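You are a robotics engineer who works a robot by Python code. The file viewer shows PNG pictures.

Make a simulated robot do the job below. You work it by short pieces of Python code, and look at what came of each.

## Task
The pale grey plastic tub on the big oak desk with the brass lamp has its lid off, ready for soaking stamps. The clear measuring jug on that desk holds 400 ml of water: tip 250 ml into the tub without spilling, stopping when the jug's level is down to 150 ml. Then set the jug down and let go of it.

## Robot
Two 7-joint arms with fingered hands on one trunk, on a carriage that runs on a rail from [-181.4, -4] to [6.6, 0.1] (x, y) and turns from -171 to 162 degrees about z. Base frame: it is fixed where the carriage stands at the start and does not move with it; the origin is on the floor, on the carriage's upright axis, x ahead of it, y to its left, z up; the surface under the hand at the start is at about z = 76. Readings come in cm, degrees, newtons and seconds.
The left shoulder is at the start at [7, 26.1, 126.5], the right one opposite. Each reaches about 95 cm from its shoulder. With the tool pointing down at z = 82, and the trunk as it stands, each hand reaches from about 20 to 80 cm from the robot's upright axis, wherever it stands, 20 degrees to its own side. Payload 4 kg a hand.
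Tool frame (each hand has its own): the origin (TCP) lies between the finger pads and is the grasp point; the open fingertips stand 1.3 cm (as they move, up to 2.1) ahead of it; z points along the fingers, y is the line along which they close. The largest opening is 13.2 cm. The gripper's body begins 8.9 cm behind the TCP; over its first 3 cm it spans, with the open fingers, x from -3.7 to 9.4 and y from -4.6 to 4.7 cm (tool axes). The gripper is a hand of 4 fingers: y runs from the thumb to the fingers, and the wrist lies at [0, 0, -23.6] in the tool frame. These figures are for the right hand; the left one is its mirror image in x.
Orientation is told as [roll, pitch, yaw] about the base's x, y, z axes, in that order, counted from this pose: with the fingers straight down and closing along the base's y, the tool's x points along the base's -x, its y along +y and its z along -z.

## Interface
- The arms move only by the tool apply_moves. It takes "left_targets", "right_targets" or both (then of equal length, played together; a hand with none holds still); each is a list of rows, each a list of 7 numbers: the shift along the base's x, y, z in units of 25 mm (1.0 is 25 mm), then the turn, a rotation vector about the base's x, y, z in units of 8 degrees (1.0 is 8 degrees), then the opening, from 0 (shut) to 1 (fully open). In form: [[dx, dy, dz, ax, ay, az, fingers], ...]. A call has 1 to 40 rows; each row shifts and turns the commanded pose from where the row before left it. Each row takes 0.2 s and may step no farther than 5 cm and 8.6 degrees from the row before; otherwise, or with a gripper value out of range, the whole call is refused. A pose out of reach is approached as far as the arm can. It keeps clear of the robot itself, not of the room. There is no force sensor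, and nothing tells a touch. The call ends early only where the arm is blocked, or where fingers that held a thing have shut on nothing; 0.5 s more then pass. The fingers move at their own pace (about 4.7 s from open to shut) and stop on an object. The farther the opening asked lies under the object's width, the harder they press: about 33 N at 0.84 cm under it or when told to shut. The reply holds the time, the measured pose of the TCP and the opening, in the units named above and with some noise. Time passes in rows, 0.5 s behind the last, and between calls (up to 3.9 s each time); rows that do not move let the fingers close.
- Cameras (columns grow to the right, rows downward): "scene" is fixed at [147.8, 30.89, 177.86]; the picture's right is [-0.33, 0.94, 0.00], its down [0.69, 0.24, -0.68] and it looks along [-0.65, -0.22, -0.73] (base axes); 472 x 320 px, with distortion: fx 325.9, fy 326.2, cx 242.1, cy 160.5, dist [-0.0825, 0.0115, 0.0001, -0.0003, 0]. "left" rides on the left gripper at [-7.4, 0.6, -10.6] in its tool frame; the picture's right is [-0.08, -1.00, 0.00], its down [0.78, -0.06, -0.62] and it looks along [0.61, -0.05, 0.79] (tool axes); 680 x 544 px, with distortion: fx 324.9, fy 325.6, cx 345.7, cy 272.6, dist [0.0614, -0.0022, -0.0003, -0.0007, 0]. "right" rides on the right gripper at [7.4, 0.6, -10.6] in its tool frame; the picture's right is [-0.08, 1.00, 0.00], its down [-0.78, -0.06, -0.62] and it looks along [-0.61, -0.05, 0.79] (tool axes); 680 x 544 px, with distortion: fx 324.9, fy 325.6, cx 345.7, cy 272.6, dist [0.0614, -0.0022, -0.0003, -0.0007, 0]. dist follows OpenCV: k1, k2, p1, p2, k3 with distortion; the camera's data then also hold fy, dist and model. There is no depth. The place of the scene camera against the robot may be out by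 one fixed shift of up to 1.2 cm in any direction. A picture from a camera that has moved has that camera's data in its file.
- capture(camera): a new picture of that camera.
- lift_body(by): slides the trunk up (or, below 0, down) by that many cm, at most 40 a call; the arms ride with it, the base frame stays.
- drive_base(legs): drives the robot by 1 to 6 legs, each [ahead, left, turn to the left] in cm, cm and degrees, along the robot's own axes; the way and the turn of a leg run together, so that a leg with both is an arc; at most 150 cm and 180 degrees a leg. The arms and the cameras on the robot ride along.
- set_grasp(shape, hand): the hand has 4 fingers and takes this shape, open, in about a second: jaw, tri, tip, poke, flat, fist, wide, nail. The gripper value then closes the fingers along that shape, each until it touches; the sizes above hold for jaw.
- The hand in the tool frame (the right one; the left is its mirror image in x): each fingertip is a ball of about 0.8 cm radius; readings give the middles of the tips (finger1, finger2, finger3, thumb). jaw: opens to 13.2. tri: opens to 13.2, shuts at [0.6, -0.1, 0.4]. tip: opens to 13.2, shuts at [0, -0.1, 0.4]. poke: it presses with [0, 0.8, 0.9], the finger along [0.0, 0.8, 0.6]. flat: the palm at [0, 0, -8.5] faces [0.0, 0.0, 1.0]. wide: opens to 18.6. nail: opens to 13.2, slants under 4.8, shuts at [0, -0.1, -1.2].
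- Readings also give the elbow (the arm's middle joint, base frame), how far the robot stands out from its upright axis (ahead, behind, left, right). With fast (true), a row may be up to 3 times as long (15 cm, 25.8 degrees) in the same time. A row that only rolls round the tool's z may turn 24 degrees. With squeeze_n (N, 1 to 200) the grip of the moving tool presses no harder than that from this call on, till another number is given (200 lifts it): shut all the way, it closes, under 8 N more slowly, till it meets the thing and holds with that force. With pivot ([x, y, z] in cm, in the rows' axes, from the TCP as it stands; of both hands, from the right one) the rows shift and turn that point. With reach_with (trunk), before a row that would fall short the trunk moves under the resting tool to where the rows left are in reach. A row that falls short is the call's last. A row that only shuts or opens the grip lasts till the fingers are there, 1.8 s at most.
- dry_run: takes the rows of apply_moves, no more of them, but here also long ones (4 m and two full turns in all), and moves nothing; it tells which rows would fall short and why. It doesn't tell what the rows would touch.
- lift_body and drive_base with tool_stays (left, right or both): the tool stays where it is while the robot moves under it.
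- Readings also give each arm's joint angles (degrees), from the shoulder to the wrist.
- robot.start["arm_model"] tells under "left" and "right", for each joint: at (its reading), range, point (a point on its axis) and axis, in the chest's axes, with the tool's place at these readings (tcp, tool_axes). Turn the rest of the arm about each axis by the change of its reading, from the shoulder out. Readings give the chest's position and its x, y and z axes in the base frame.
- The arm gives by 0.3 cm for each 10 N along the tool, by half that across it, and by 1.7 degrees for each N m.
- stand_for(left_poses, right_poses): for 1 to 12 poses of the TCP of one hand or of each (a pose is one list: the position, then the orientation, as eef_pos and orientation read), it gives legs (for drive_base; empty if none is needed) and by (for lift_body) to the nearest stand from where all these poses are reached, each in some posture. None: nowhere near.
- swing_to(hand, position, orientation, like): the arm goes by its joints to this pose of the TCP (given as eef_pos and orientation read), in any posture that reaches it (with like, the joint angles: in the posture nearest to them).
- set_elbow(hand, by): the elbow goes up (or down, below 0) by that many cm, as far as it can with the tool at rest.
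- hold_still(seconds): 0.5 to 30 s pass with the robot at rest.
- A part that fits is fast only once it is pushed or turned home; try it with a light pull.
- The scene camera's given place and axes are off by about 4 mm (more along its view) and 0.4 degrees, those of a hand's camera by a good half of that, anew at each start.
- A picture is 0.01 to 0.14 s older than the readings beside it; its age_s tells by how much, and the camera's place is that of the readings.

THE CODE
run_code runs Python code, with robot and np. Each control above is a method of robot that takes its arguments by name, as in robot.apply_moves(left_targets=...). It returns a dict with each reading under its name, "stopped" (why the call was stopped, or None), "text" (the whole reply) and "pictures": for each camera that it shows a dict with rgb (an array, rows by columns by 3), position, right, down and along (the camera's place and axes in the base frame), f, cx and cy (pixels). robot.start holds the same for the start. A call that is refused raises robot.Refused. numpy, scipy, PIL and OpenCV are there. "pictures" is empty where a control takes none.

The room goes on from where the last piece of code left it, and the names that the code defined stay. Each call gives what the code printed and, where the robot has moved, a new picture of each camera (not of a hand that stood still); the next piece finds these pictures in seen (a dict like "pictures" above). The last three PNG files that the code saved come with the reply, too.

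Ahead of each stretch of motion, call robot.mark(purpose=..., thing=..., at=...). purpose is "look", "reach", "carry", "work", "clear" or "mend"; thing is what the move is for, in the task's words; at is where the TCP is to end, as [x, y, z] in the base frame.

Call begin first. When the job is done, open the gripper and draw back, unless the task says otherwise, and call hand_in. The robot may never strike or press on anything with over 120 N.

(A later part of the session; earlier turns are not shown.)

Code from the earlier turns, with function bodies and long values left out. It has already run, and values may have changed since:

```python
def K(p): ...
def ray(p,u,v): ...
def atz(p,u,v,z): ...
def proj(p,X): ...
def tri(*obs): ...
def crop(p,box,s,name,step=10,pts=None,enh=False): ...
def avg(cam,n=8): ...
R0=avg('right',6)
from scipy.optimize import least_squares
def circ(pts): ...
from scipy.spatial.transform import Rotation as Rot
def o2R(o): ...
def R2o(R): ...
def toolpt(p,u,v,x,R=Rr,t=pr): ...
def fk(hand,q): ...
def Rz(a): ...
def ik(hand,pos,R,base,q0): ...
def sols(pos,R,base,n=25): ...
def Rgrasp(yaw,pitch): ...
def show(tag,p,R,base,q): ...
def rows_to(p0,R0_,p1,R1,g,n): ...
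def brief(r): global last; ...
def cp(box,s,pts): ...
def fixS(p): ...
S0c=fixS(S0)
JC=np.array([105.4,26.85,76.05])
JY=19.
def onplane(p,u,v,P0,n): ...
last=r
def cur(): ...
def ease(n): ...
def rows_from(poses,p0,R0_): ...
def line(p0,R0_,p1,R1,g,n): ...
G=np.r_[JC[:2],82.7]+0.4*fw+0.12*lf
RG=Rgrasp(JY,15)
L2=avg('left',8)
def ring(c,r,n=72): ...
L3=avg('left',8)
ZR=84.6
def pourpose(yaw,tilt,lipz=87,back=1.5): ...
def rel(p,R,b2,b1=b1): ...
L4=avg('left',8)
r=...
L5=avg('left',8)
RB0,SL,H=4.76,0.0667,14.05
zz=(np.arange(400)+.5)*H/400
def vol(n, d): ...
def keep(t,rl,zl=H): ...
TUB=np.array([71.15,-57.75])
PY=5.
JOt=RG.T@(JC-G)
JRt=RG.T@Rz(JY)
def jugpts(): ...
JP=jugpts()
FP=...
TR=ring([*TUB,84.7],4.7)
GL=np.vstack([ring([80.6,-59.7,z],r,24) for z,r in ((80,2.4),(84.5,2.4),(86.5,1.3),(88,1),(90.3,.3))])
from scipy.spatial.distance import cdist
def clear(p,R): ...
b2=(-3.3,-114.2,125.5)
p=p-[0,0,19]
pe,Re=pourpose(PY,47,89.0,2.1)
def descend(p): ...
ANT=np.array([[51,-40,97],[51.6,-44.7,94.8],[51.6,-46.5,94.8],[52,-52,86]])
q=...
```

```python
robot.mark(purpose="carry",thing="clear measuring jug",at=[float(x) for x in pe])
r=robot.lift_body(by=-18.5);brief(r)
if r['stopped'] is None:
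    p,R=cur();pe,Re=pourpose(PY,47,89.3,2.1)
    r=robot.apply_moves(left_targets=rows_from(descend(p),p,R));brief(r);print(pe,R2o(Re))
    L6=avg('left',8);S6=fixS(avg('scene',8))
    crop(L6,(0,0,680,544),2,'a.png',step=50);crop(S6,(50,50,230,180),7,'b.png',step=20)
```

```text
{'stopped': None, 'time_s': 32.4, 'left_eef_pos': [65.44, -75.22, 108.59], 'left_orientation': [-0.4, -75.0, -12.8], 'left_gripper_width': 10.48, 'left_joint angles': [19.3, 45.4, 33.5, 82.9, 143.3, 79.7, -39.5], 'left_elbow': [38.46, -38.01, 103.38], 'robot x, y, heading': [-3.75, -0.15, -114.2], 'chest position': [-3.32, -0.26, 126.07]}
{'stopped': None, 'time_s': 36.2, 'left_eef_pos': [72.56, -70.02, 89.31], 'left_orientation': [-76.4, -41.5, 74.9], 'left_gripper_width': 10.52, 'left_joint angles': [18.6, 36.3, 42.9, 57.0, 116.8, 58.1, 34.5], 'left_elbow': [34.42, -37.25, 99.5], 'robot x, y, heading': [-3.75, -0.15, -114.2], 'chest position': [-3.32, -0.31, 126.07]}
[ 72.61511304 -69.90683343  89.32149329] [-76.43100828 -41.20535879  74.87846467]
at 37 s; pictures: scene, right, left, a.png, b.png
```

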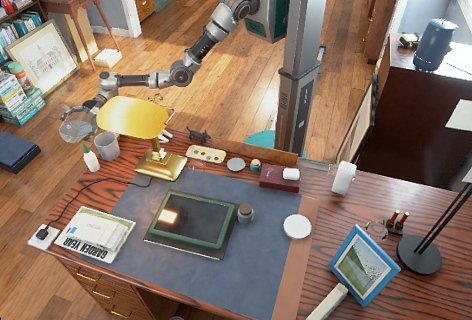

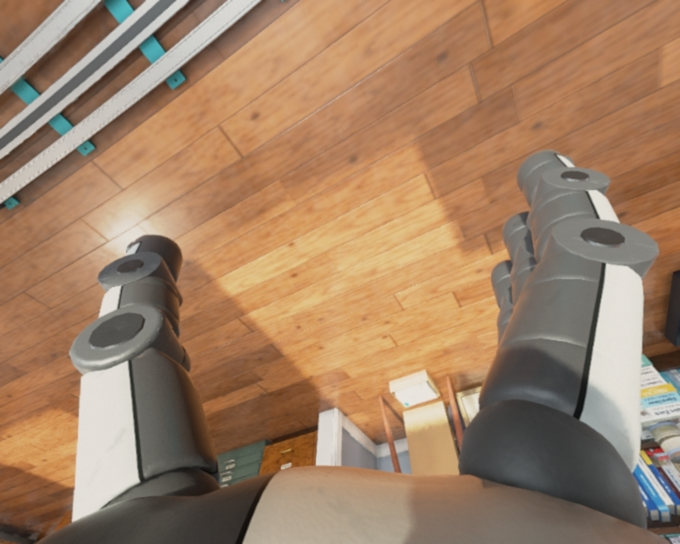

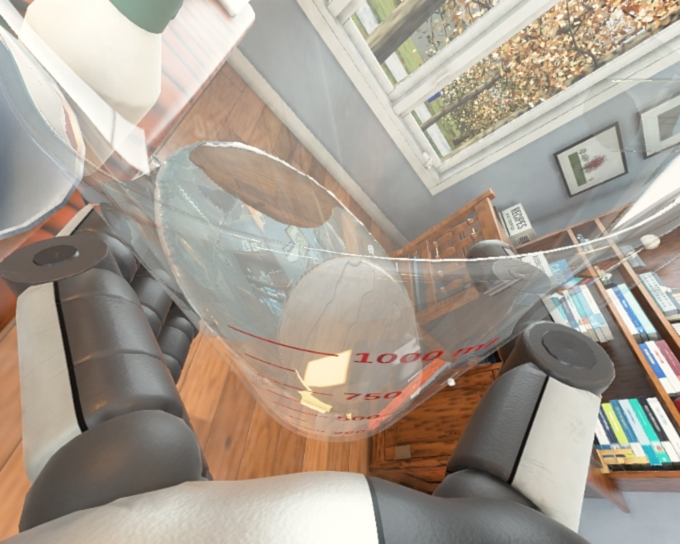

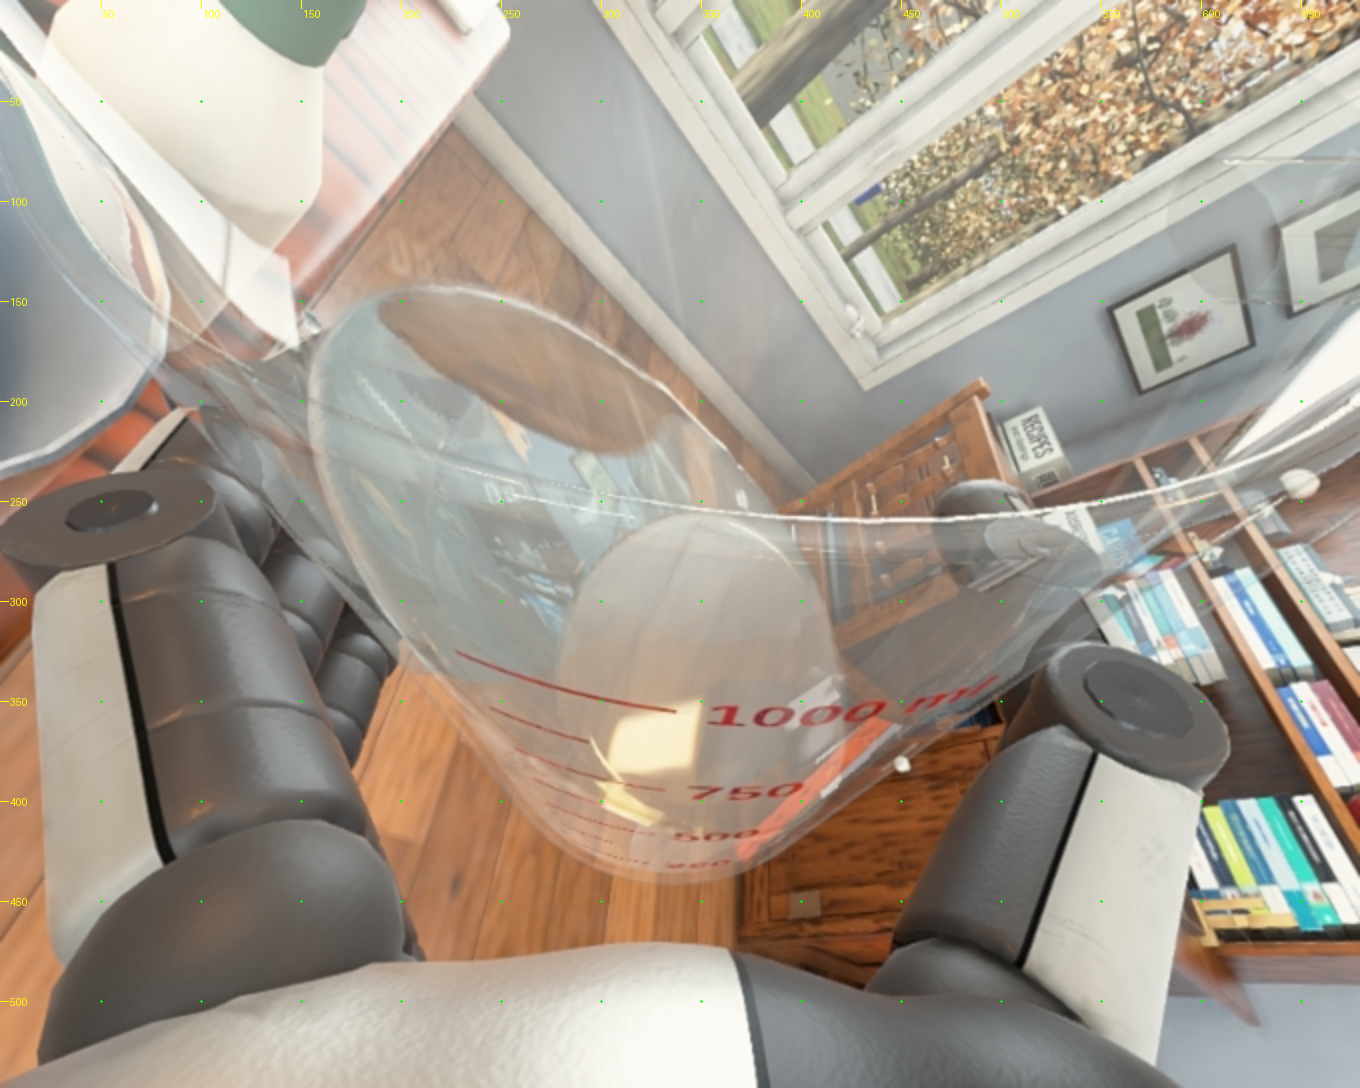

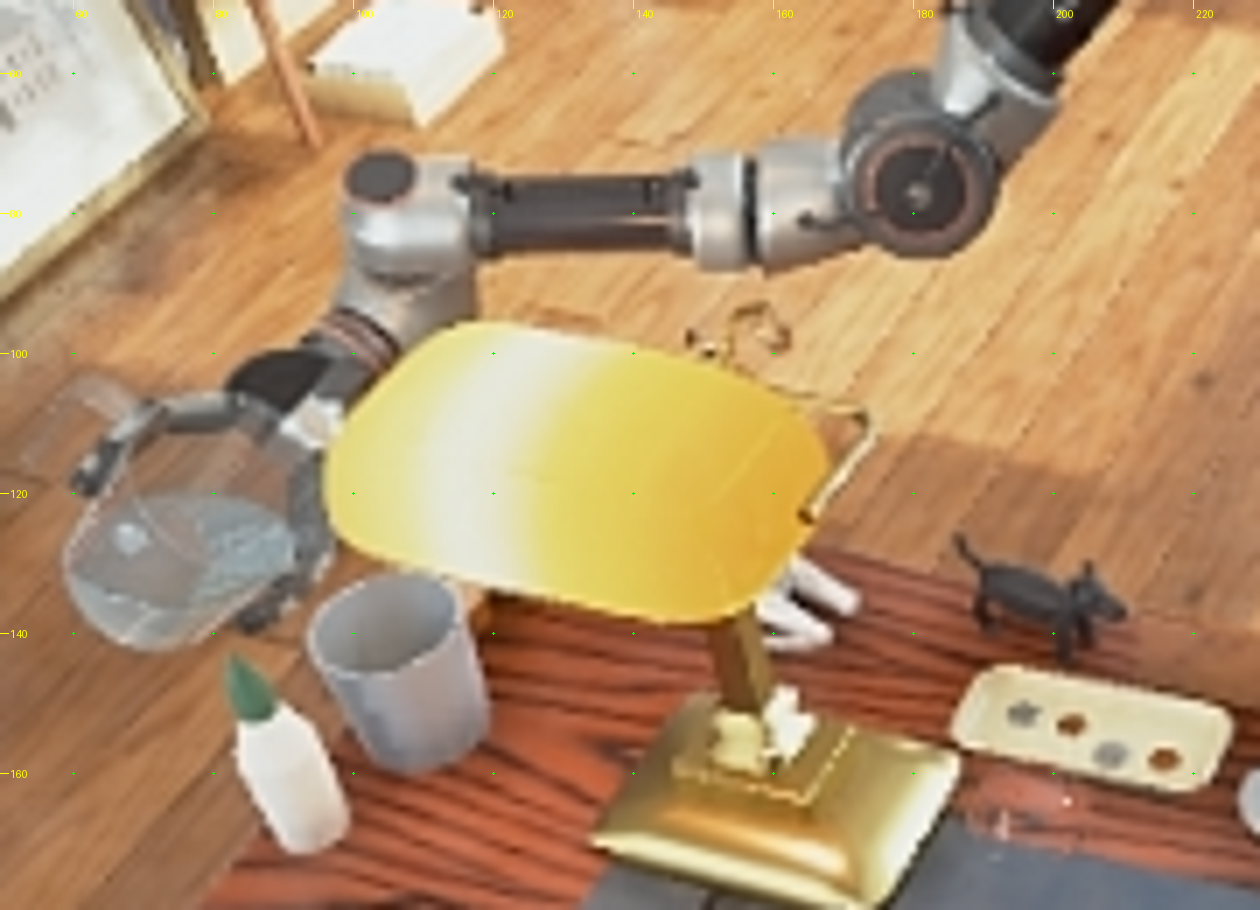

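```python
def camR(p):
    M=np.array([p['right'],p['down'],p['along']]).T;u,_,vt=np.linalg.svd(M);return u@vt
JO0=camR(L3).T@(JC-L3['position']);JR0=camR(L3).T@Rz(JY)
def jpose(p,x):
    return p['position']+camR(p)@(JO0+JR0@x[:3]),camR(p)@JR0@Rot.from_rotvec(np.radians(x[3:6])).as_matrix()
from scipy.optimize import brentq
def wline(p,x,V,n_=720):
    o,R=jpose(p,x);n=R[2];d=brentq(lambda d:vol(n,d)-V,-8,16)
    a=np.linspace(0,2*np.pi,n_,endpoint=False);c=n[0]*np.cos(a)+n[1]*np.sin(a)
    z=(d-RB0*c)/(n[2]+SL*c);r=RB0+SL*z;P=np.c_[r*np.cos(a),r*np.sin(a),z][(z>=0)&(z<H+2)]
    if (z<0).any():
        m=np.hypot(*n[:2]);e=n[:2]/m;h=np.sqrt(max(RB0**2-(d/m)**2,0))
        P=np.vstack([P,[[*(e*d/m+t*np.array([-e[1],e[0]])),0] for t in np.linspace(-h,h,n_//6)]])
    return proj(p,P@R.T+o)
def jring(p,x,r,z,n=720): o,R=jpose(p,x);return proj(p,ring([0,0,z],r,n)@R.T+o)
X=np.zeros(6)
crop(L6,(130,120,450,450),4,'a.png',step=20,pts=wline(L6,X,400,90))
crop(L6,(0,0,220,260),4,'b.png',step=20,pts=proj(L6,ring([*TUB,ZR],4.6)))
print(np.degrees(np.arccos(jpose(L6,X)[1][2,2])))
```

```text
46.44850796752849
at 37 s; pictures: a.png, b.png
```

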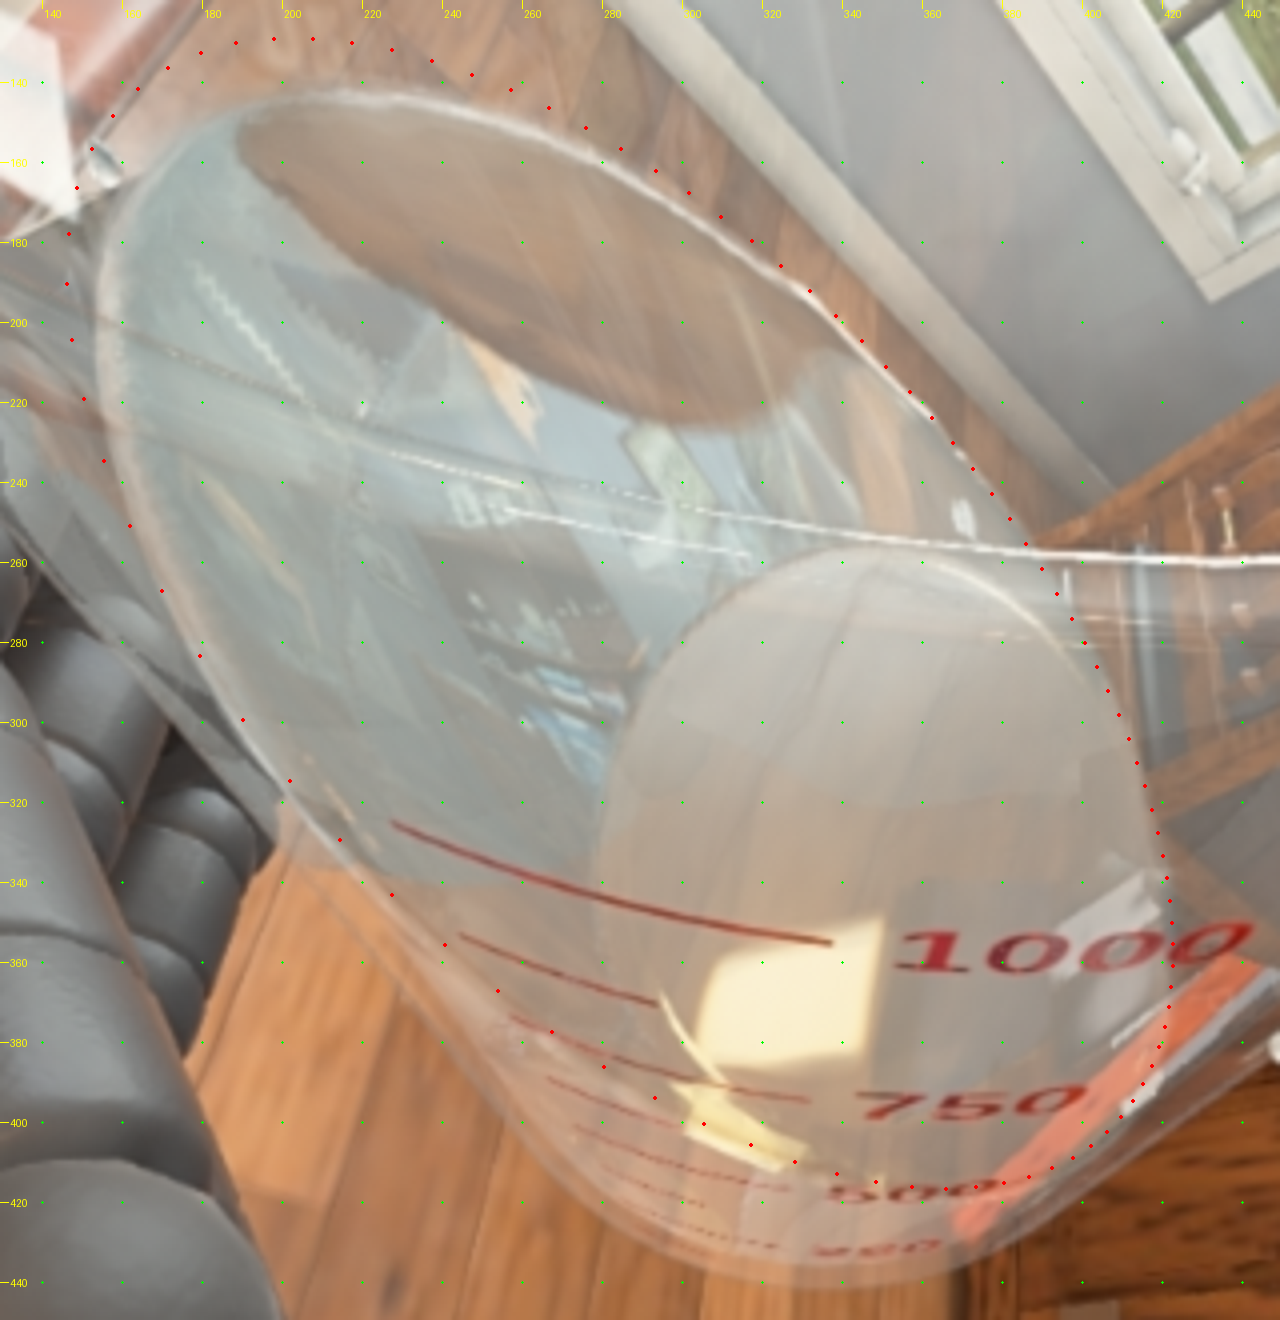

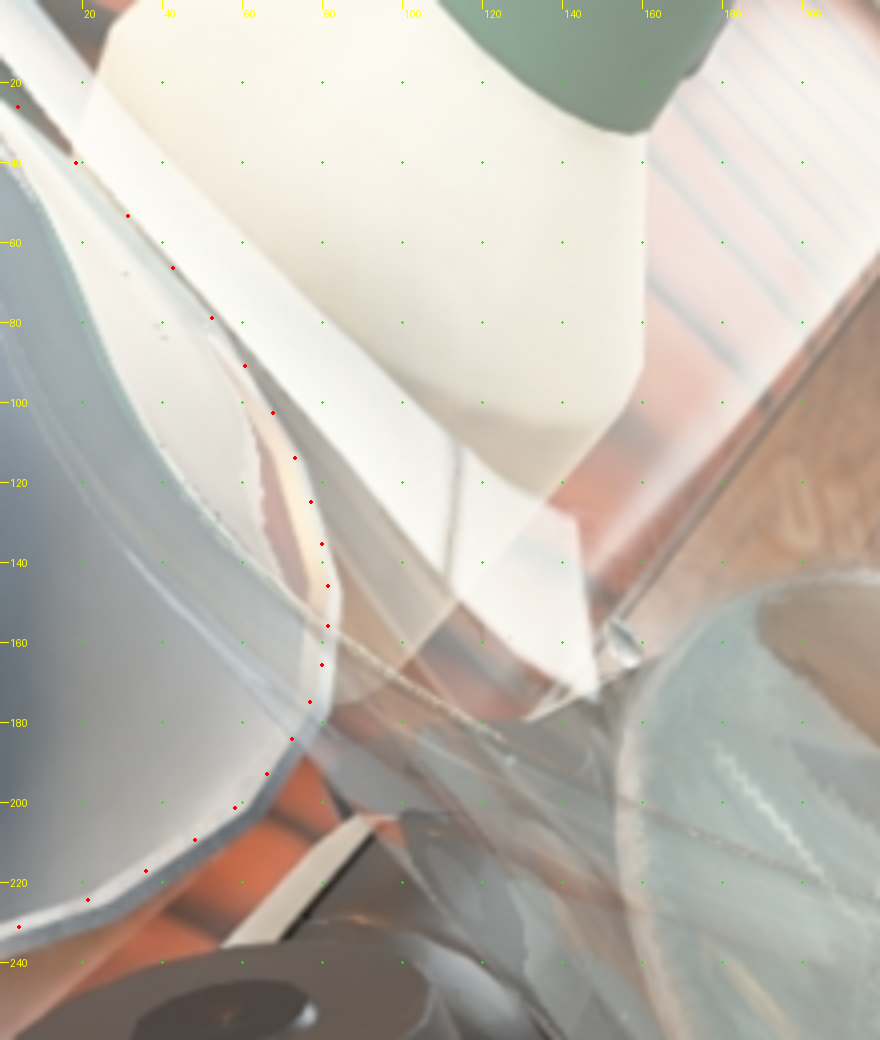

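```python
w4=cp((190,180),4,[(110,510),(117,430),(150,340),(200,262),(262,203),(340,153),(430,120),(520,103),(600,100),(700,108),(790,130),(880,168),(960,226),(1030,300),(1085,390),(1110,480),(1112,560),(1098,640),(1060,730),(990,822),(920,868),(820,912),(720,932),(620,936),(520,928)])
w3=cp((190,180),4,[(107,500),(115,420),(148,332),(262,197),(340,148),(430,114),(520,96),(600,92),(700,100),(790,122),(880,165),(960,222),(1030,300),(1082,390),(1107,480),(1108,560),(1094,640),(920,866),(820,910),(720,931),(620,936),(520,928)])
w6=cp((130,120),4,[(98,340),(103,260),(130,190),(180,138),(250,103),(330,90),(420,95),(510,120),(600,158),(700,218),(810,293),(870,352),(930,420),(990,495),(1040,575),(108,430),(135,520),(175,610),(230,715),(285,795),(340,855)])
rim6=cp((130,120),4,[(700,510),(900,540),(1100,557),(1260,563)])+[(500,256),(550,250),(600,236)]
b6=cp((130,120),4,[(650,1228),(740,1254),(830,1264),(920,1258)])
def dist(curve,pts):
    pts=np.array(pts);D=cdist(pts,curve);i=D.argmin(1);out=[]
    for P,k in zip(pts,i):
        t=curve[(k+1)%len(curve)]-curve[k-1];t/=np.linalg.norm(t);e=P-curve[k];out.append(t[0]*e[1]-t[1]*e[0])
    return np.array(out)
def fitV(p,x,pts,V0=300):
    s=least_squares(lambda v:dist(wline(p,x,v[0]),pts),[V0],diff_step=1e-3);return round(s.x[0],1),s.fun.round(1)
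for nm,sets in (('3',[(L3,w3)]),('4',[(L4,w4)]),('6',[(L6,w6)]),('46',[(L4,w4),(L6,w6)])):
    f=lambda x:np.concatenate([dist(wline(p,x,400),w) for p,w in sets]+[x[:3]/0.15,x[3:]/1.0])
    s=least_squares(f,np.zeros(6)+.01,diff_step=1e-2);print(nm,s.x.round(2),s.fun[:-6].std().round(2))
X=s.x
print(fitV(L4,X,w4,400),fitV(L6,X,w6,400),fitV(L6,np.zeros(6),w6,400),sep='\n')
print(dist(jring(L6,X,5.72,H),rim6),dist(jring(L6,X,RB0,0),b6))
o,R=jpose(L6,X);print(np.degrees(np.arccos(R[2,2])),o+R@[0,7.05,H])
```

```text
3 [-0.05 -0.07  0.03  0.28 -0.2  -0.01] 0.51
4 [-0.06 -0.07 -0.01  0.45 -0.26  0.01] 0.71
6 [ 0.03 -0.05 -0.15  0.78 -1.68 -0.02] 0.72
46 [ 0.18  0.04 -0.05  1.43 -2.79 -0.11] 0.96
(np.float64(403.5), array([ 0. ,  0. , -0.4,  0. , -0.1,  0. , -0.6, -1. , -1.2, -0.7, -0.1,
        0.7,  0.3,  0.2,  0.7,  0.4, -0.1, -0. ,  0.5,  1.9,  0.6, -0.2,
       -1.3, -1.9, -1.2]))
(np.float64(398.5), array([ 0.7,  1.6,  1.7,  0.5, -0.4, -0.8, -0.5, -0.7, -0.7, -1. ,  0.6,
       -0.2, -0.9, -1.1, -2.1,  0.5, -0.1, -0.7,  0.2,  0.3, -0.9]))
(np.float64(370.5), array([-0.2, -0.4, -1.2, -2.5, -2.5, -1.6,  0.1,  0.9,  1.8,  2.2,  4.4,
        3.7,  3.2,  3. ,  1.9,  0.7,  0.9,  1. ,  2.4,  2.8,  1.7]))
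[-41.93526052 -45.6983524  -48.59133133 -49.81508807 -53.12325901
 -52.82278758 -53.5283641 ] [5.55991315 4.31199628 4.67800201 6.37096352]
45.090224295918944 [ 70.81041534 -60.00400215  89.52952419]
at 37 s; pictures: none, as the robot has not moved
```

```python
L6b=avg('left',8)
print(np.abs(L6b['rgb']-L6['rgb'])[120:300,140:400].mean(), L6b['position'],L6['position'],L6b['along'],L6['along'])
crop(np.abs(L6b['rgb']-L6['rgb'])*6,(130,120,450,450),3,'a.png',step=20)
print(dist(jring(L6,np.zeros(6),5.72,H),rim6),dist(jring(L6,np.zeros(6),RB0,0),b6))
def oncone(p,x,u,v,far=True):
    o,R=jpose(p,x);c,d=ray(p,u,v);c=R.T@(c-o);d=R.T@d
    A=d[0]**2+d[1]**2-(SL*d[2])**2;B=2*(c[0]*d[0]+c[1]*d[1]-SL*d[2]*(RB0+SL*c[2]));C=c[0]**2+c[1]**2-(RB0+SL*c[2])**2
    D=B*B-4*A*C
    if D<0: return np.full(3,np.nan)
    return c+d*(-B+(1 if far else -1)*np.sqrt(D))/(2*A)
x=np.array([-.06,-.07,0,.45,-.26,0]);o,R=jpose(L6,x);print(R[2])
for u,v in w6:
    P=oncone(L6,x,u,v);print(P.round(2),round(R[2]@P,2),round(vol(R[2],R[2]@P)) if P[0]==P[0] else '')
```

```text
2.109567307692308 [ 63.64 -63.19  95.56] [ 63.64625 -63.18875  95.55625] [ 0.6522 -0.5587 -0.5124] [ 0.65225   -0.55885   -0.5121375]
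[11.03051592 11.07485008 11.25831551 11.96948537 10.4830566  11.34146041
  9.54933124] [2.6699747  1.15875731 1.33498852 2.88187155]
[ 0.00409284 -0.71932112  0.69466566]
[-1.5   5.24 10.41] 3.45 394
[-0.87  5.39 10.51] 3.42 390
[-0.16  5.46 10.52] 3.38 385
[ 0.63  5.42 10.4 ] 3.33 379
[ 1.47  5.24 10.17] 3.3 376
[2.26 4.92 9.83] 3.3 375
[3.04 4.44 9.35] 3.31 378
[3.71 3.85 8.74] 3.32 378
[4.28 3.12 8.01] 3.34 381
[4.77 2.13 7.  ] 3.35 382
[5.08 0.82 5.81] 3.46 395
[ 5.09 -0.01  4.92] 3.44 393
[ 4.94 -0.92  3.93] 3.41 389
[ 4.58 -1.9   2.91] 3.4 388
[ 4.02 -2.78  1.89] 3.33 379
[-2.15  5.   10.3 ] 3.55 405
[-2.72  4.71 10.17] 3.67 419
[-3.36  4.28 10.17] 3.98 456
[nan nan nan] nan 
[nan nan nan] nan 
[nan nan nan] nan
at 37 s; pictures: a.png
```

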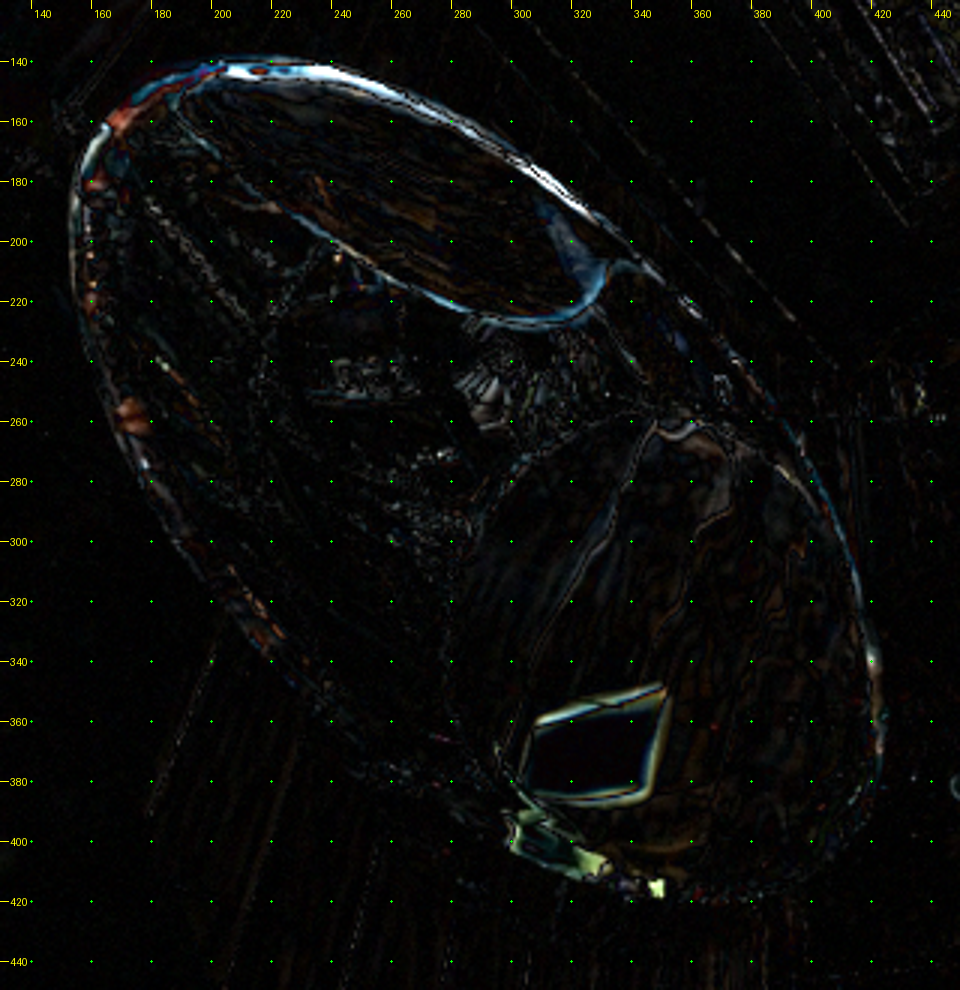

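```python
X=np.array([-.06,-.07,0,.45,-.26,0])
crop(L6b,(130,120,450,450),4,'a.png',step=20,pts=wline(L6b,X,400,90))
```

```text
at 37 s; pictures: a.png
```

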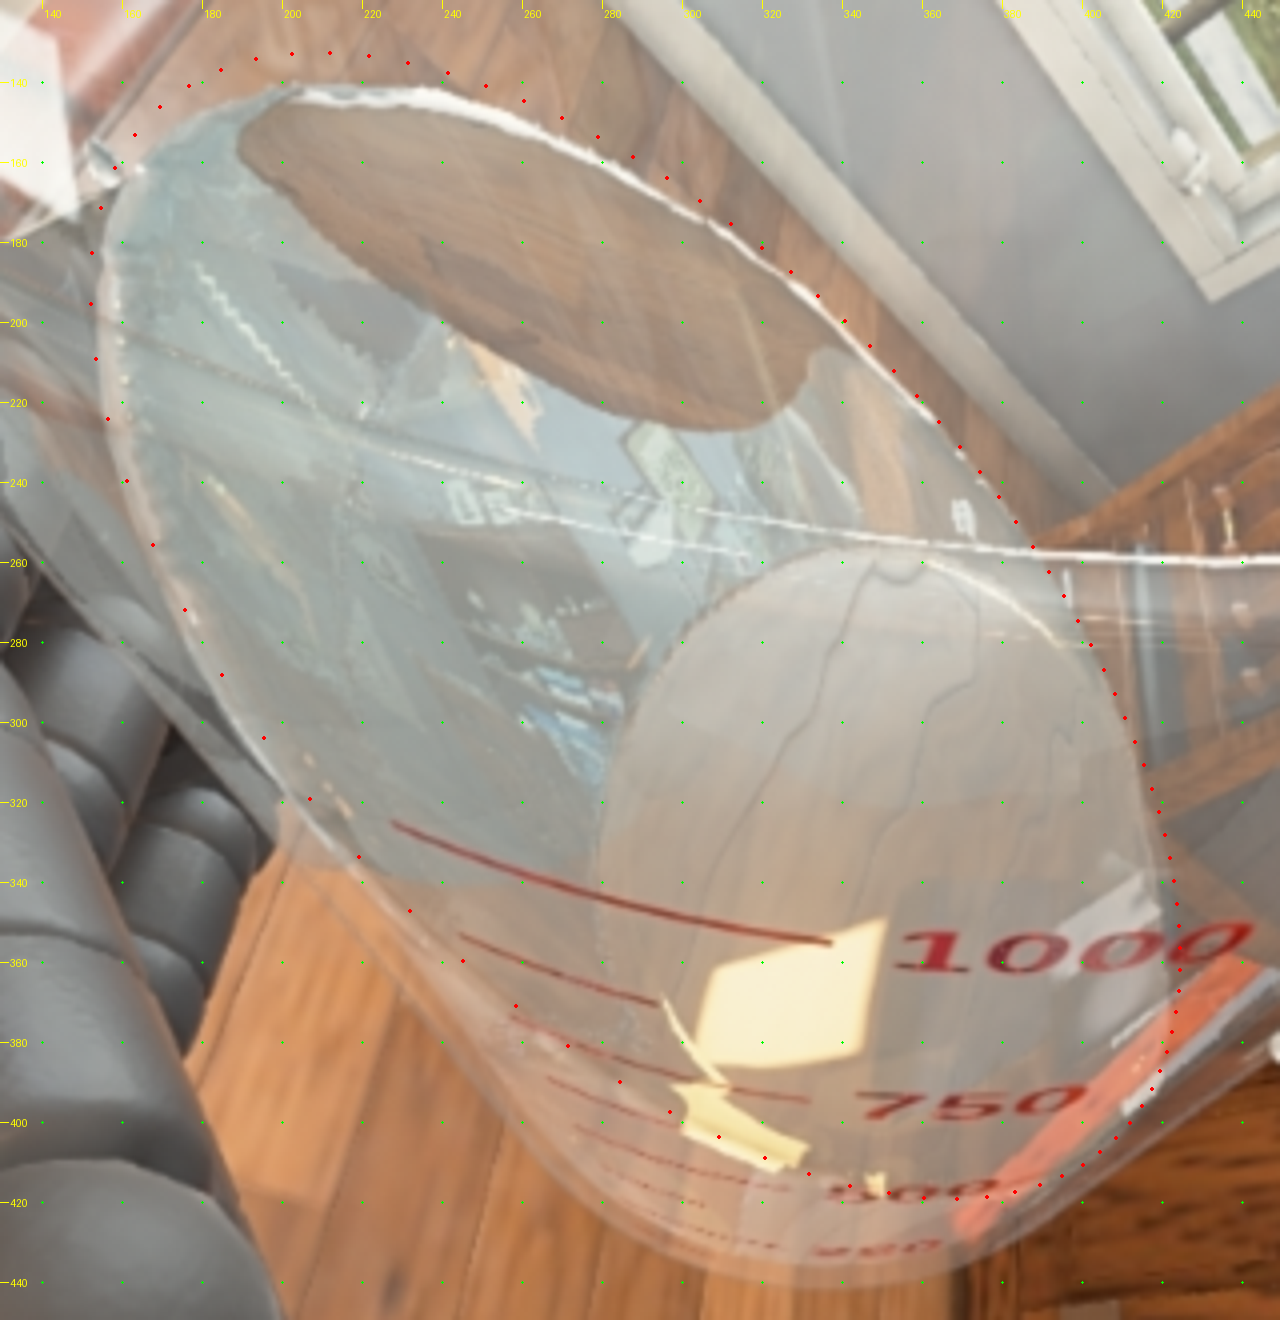

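```python
def pp_(t): return pourpose(PY,t,np.interp(t,[47,55,63,72],[89.3,88.8,88.2,87.8]),np.interp(t,[47,55,63],[2.1,1.5,1.3]))
ts=[48,49.6,51.2,52.6,53.8,54.8,55.6,56.3,57,57.7,58.4,59.1,59.8,60.5,61.2,61.9,62.5,63]
for t in (47,51,55,59,63,70): print(t,clear(*pp_(t)))
robot.mark(purpose="work",thing="tip 250 ml of water from the measuring jug into the pale grey plastic tub",at=[float(x) for x in pp_(68)[0]])
r=robot.apply_moves(left_targets=rows_from([(*pp_(t),0) for t in ts],pe,Re));brief(r);TC=63
L7=avg('left',2);S7=fixS(avg('scene',2))
crop(L7,(0,0,450,450),3,'a.png',step=20);crop(S7,(50,90,140,170),12,'b.png',step=20)
```

```text
47 [2.9 1.2 4.7]
51 [2.9 1.2 4.5]
55 [2.8 1.2 4.3]
59 [2.8 1.2 4.2]
63 [2.8 1.2 4.1]
70 [3.  1.5 4. ]
{'stopped': None, 'time_s': 40.8, 'left_eef_pos': [72.44, -68.78, 91.02], 'left_orientation': [-82.4, -26.1, 78.0], 'left_gripper_width': 10.52, 'left_joint angles': [13.6, 33.6, 45.8, 65.5, 117.0, 56.1, 47.5], 'left_elbow': [34.43, -34.52, 97.51], 'robot x, y, heading': [-3.75, -0.15, -114.2], 'chest position': [-3.33, -0.29, 126.12]}
at 41 s; pictures: scene, left, a.png, b.png
```

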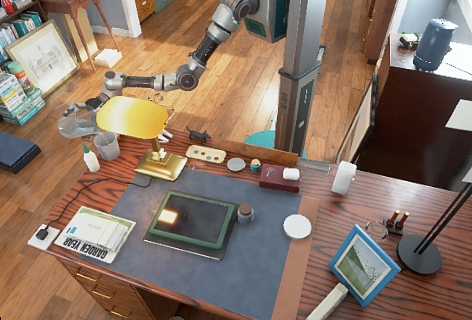

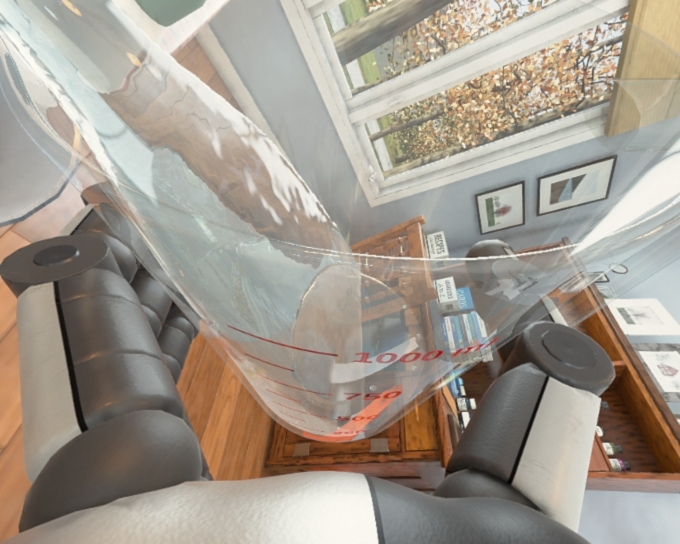

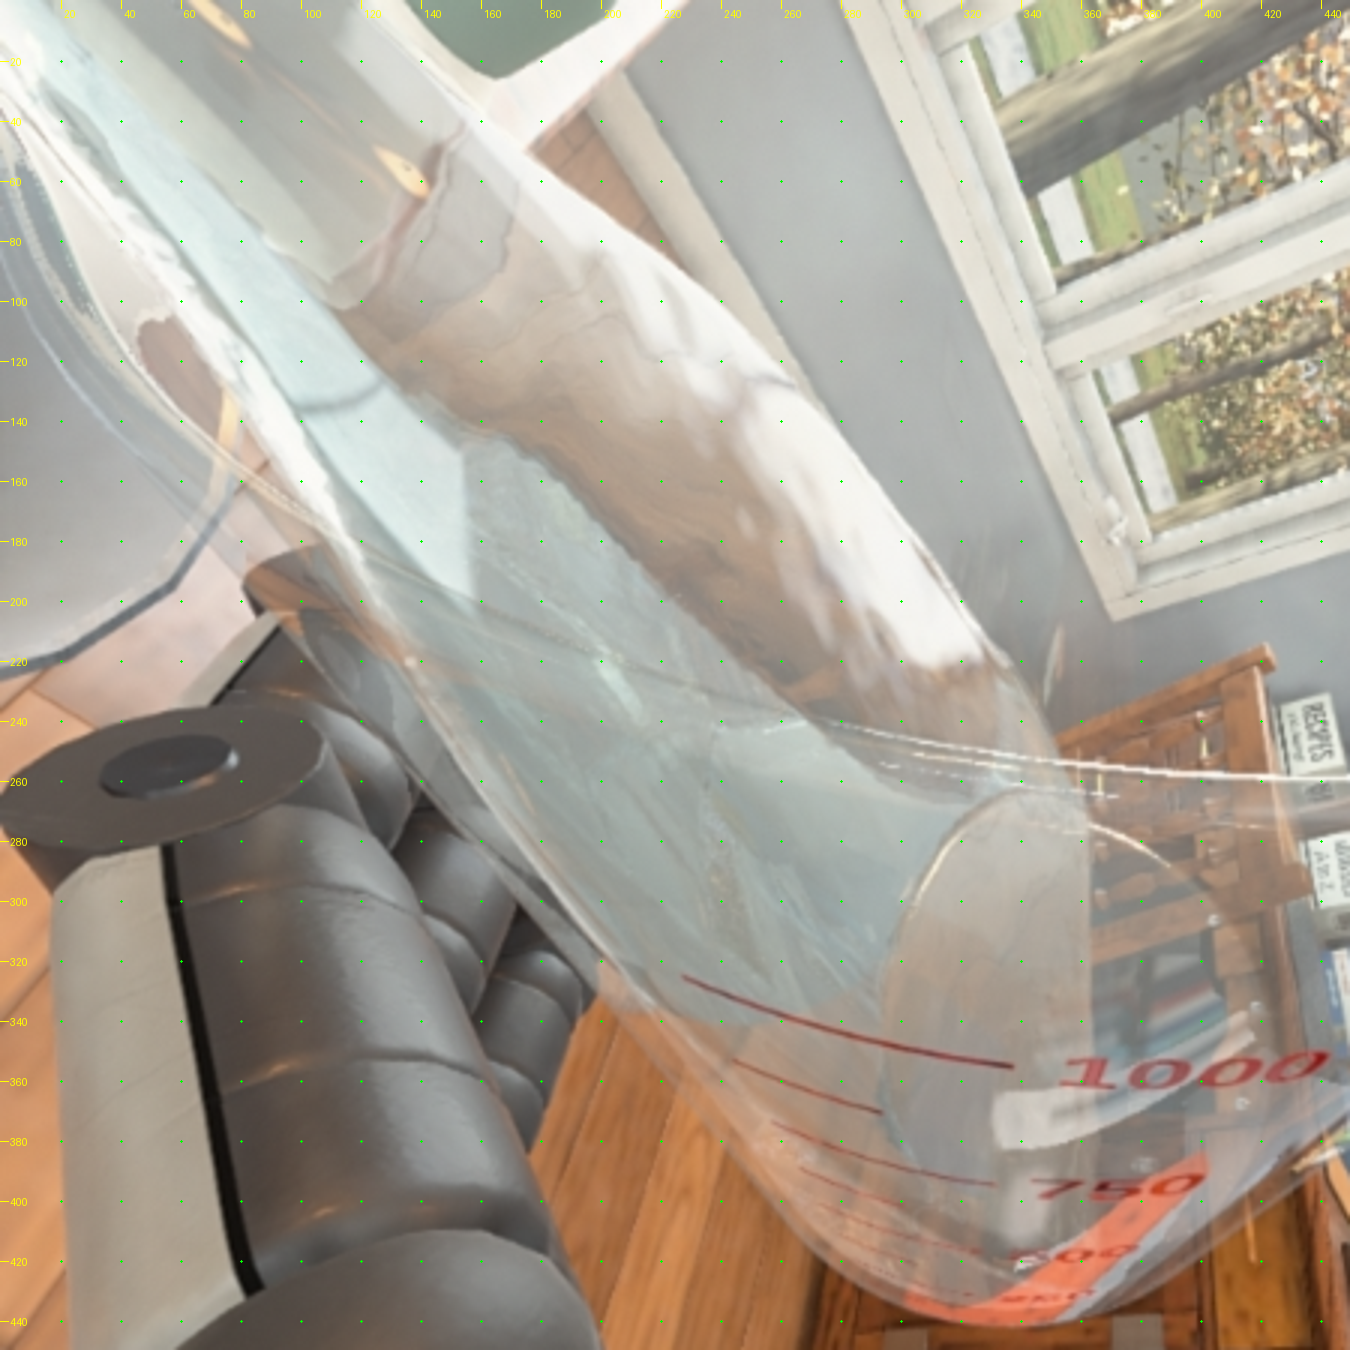

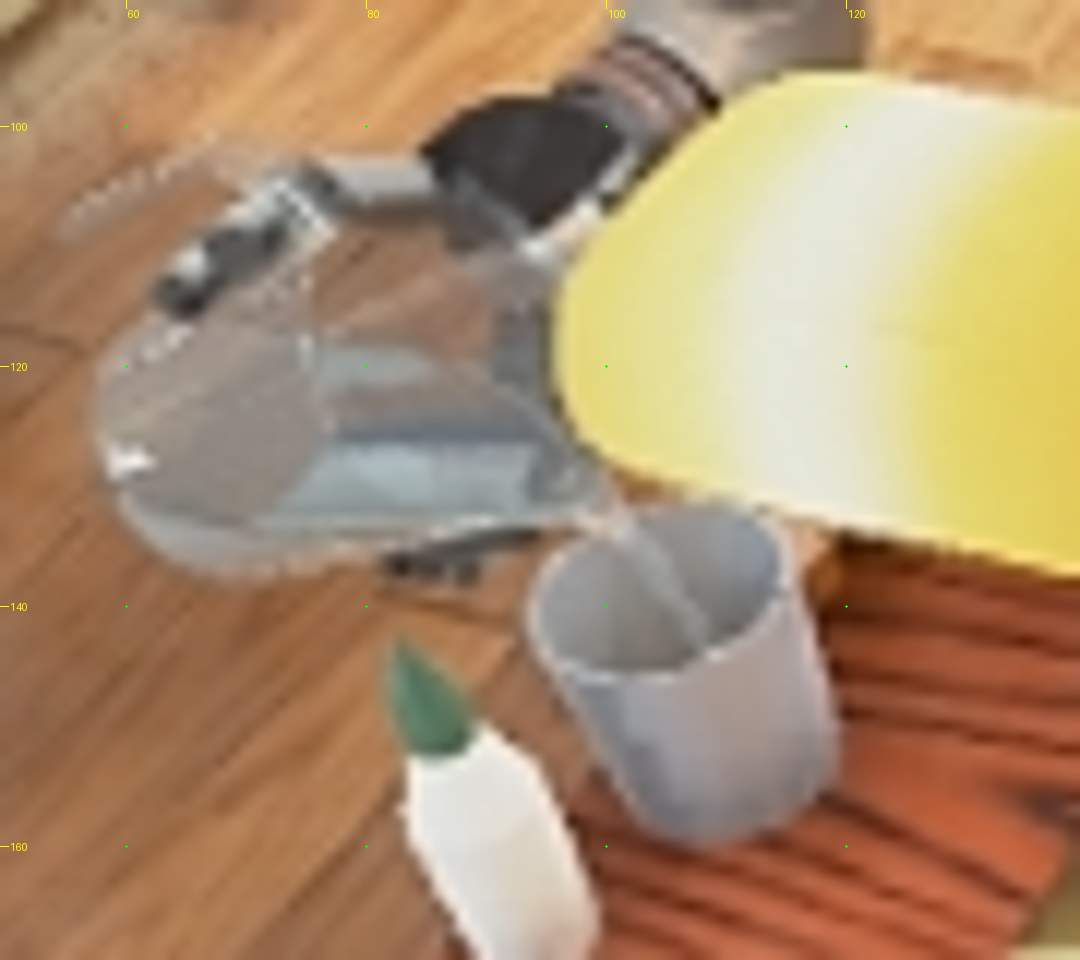

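```python
w7=cp((0,0),3,[(530,153),(600,208),(690,280),(750,340),(820,420),(900,520),(960,600),(1020,680),(1060,750),(1088,850),(1090,950),(1092,1040)])
print(fitV(L7,X,w7[:9]),fitV(L7,X,w7[9:]))
L8=avg('left',6);S8=fixS(avg('scene',4))
def tilt(p,x=None): return np.degrees(np.arccos(jpose(p,X if x is None else x)[1][2,2]))
print(tilt(L8))
crop(L8,(0,0,450,450),3,'a.png',step=20,pts=np.vstack([wline(L8,X,V,120) for V in(200,300)]));crop(S8,(50,90,140,170),12,'b.png',step=20)
```

```text
(np.float64(295.4), array([-0.4, -1.6,  0.1,  0.2, -0.2, -0.1,  0.7,  3.2,  3.1])) (np.float64(298.4), array([-0.2, -0. ,  0.2]))
62.2131029784861
at 46 s; pictures: a.png, b.png
```

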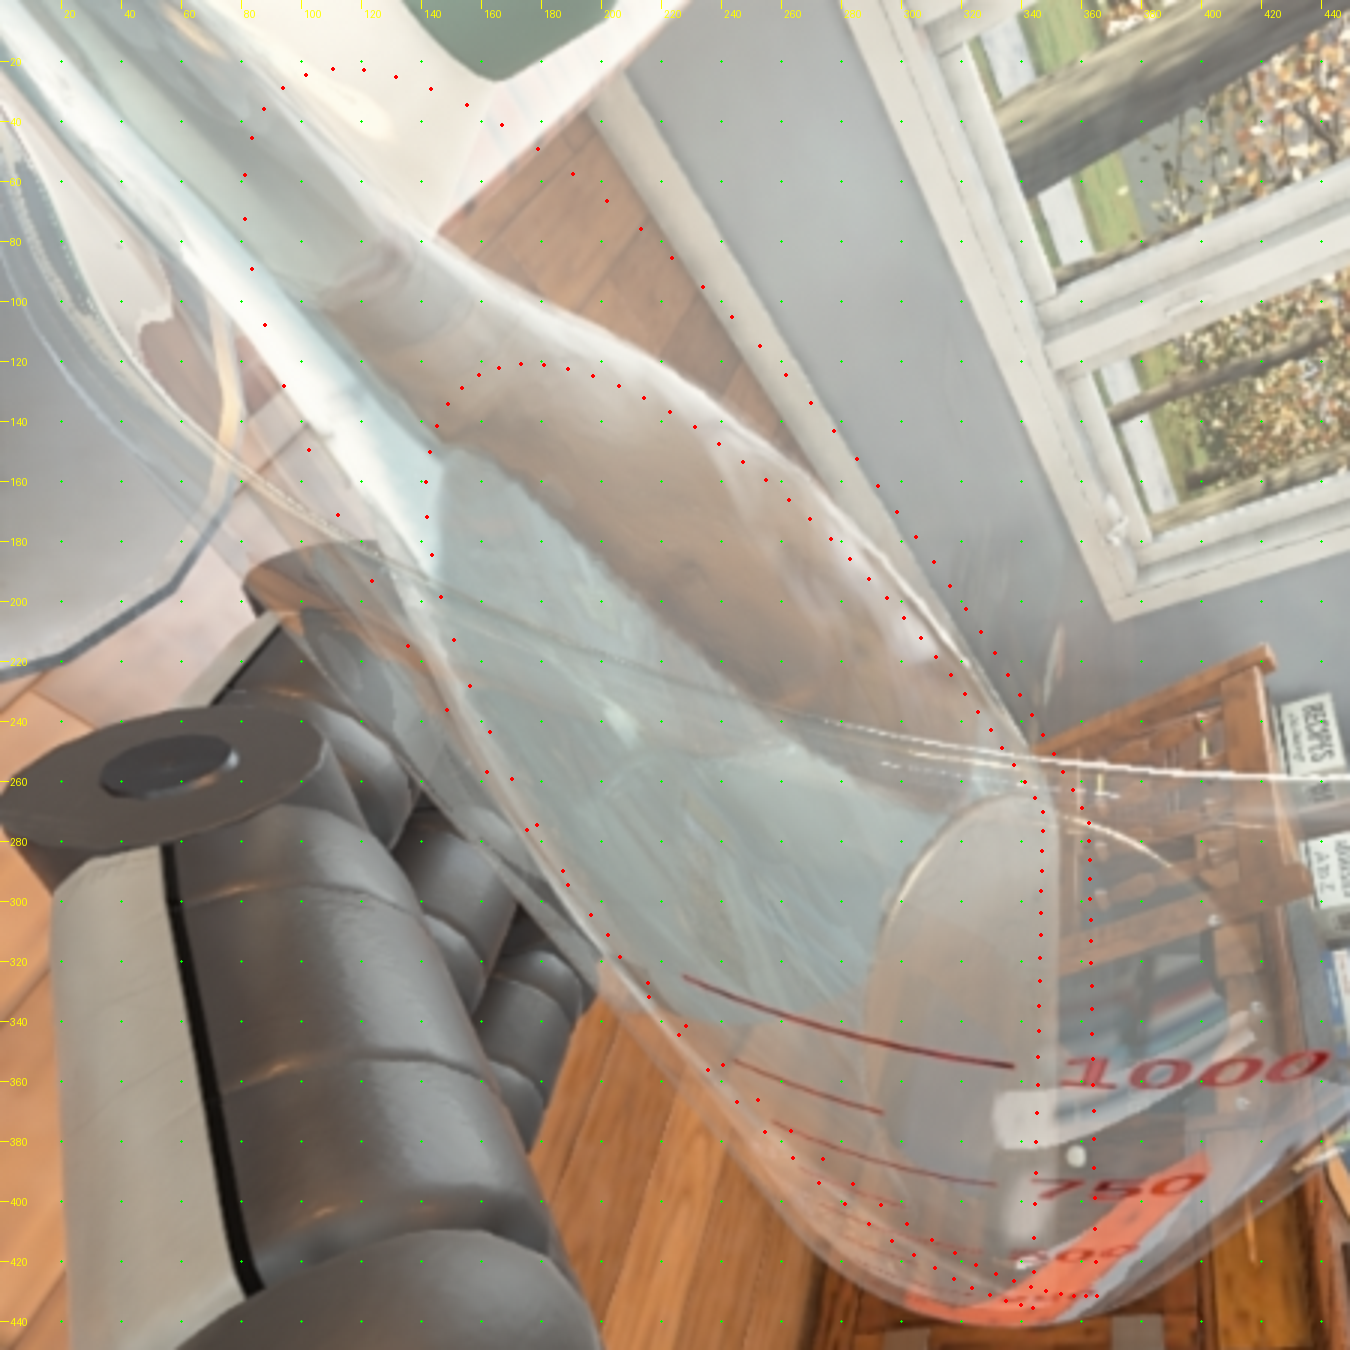

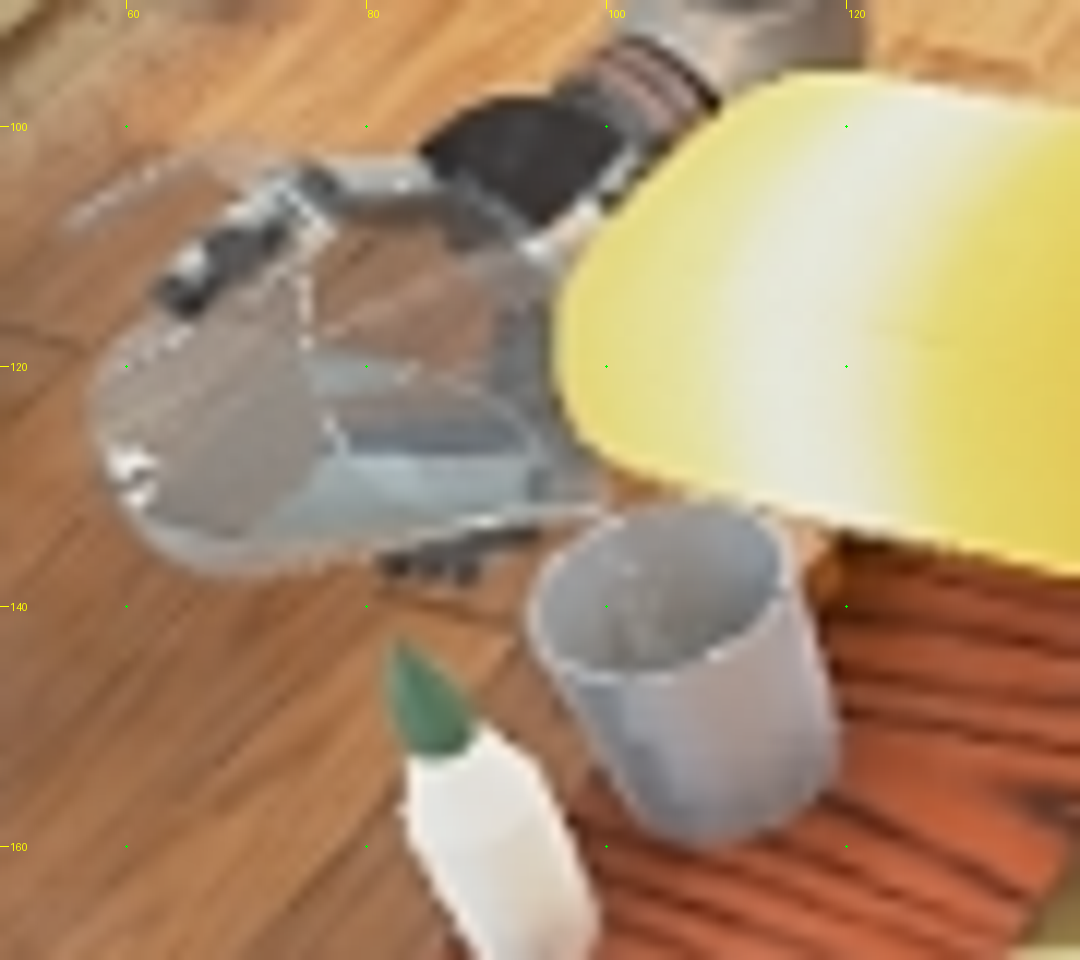

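```python
crop(L2,(240,135,445,335),6,'a.png',step=20,enh=True)
L9=avg('left',4)
crop(L9,(210,230,400,450),6,'b.png',step=20,enh=True)
crop(L3,(215,310,415,450),6,'c.png',step=20,enh=True)
from scipy.ndimage import gaussian_filter1d
for p in (L7,L8,L9):
    a=p['rgb'][322:348].mean(0);g=gaussian_filter1d(a[:,2],1,order=1);print(np.round(g[328:372],1))
```

```text
[-0.1  0.1  0.2  0.1 -0.1 -0.2 -0.1 -0.   0.   0.2  0.3  0.4  0.4  0.4
  0.5  0.5  0.5  0.9  1.2  0.8 -0.2 -0.7 -0.4 -0.   0.1  0.1  0.2  0.1
 -0.3 -0.4  0.2  1.2  1.8  0.9 -2.6 -6.7 -6.1 -2.   0.5  0.8  0.6 -0.
 -1.3 -2.5]
[-0.4 -0.4 -0.2  0.1  0.3  0.5  0.6  0.6  0.6  0.4  0.2  0.3  0.4  0.2
 -0.2 -0.5 -0.1  0.6  1.1  1.4  1.6  1.4 -0.4 -4.2 -7.2 -5.2 -1.1  0.4
  0.2  0.   0.2  0.5  0.5  0.2 -0.1 -0.2  0.   0.3  0.4  0.5  0.5 -0.
 -1.3 -2.4]
[-0.2  0.4  0.5  0.2 -0.   0.1  0.5  0.7  0.8  0.7  0.5  0.4  0.2 -0.2
 -0.7 -0.3  0.9  1.8  1.8  1.1 -0.1 -3.4 -7.2 -6.1 -1.6  0.5  0.6  0.3
  0.   0.   0.2  0.3  0.3  0.2 -0.  -0.1  0.   0.1  0.2  0.3  0.4  0.
 -1.1 -1.8]
at 51 s; pictures: a.png, b.png, c.png
```

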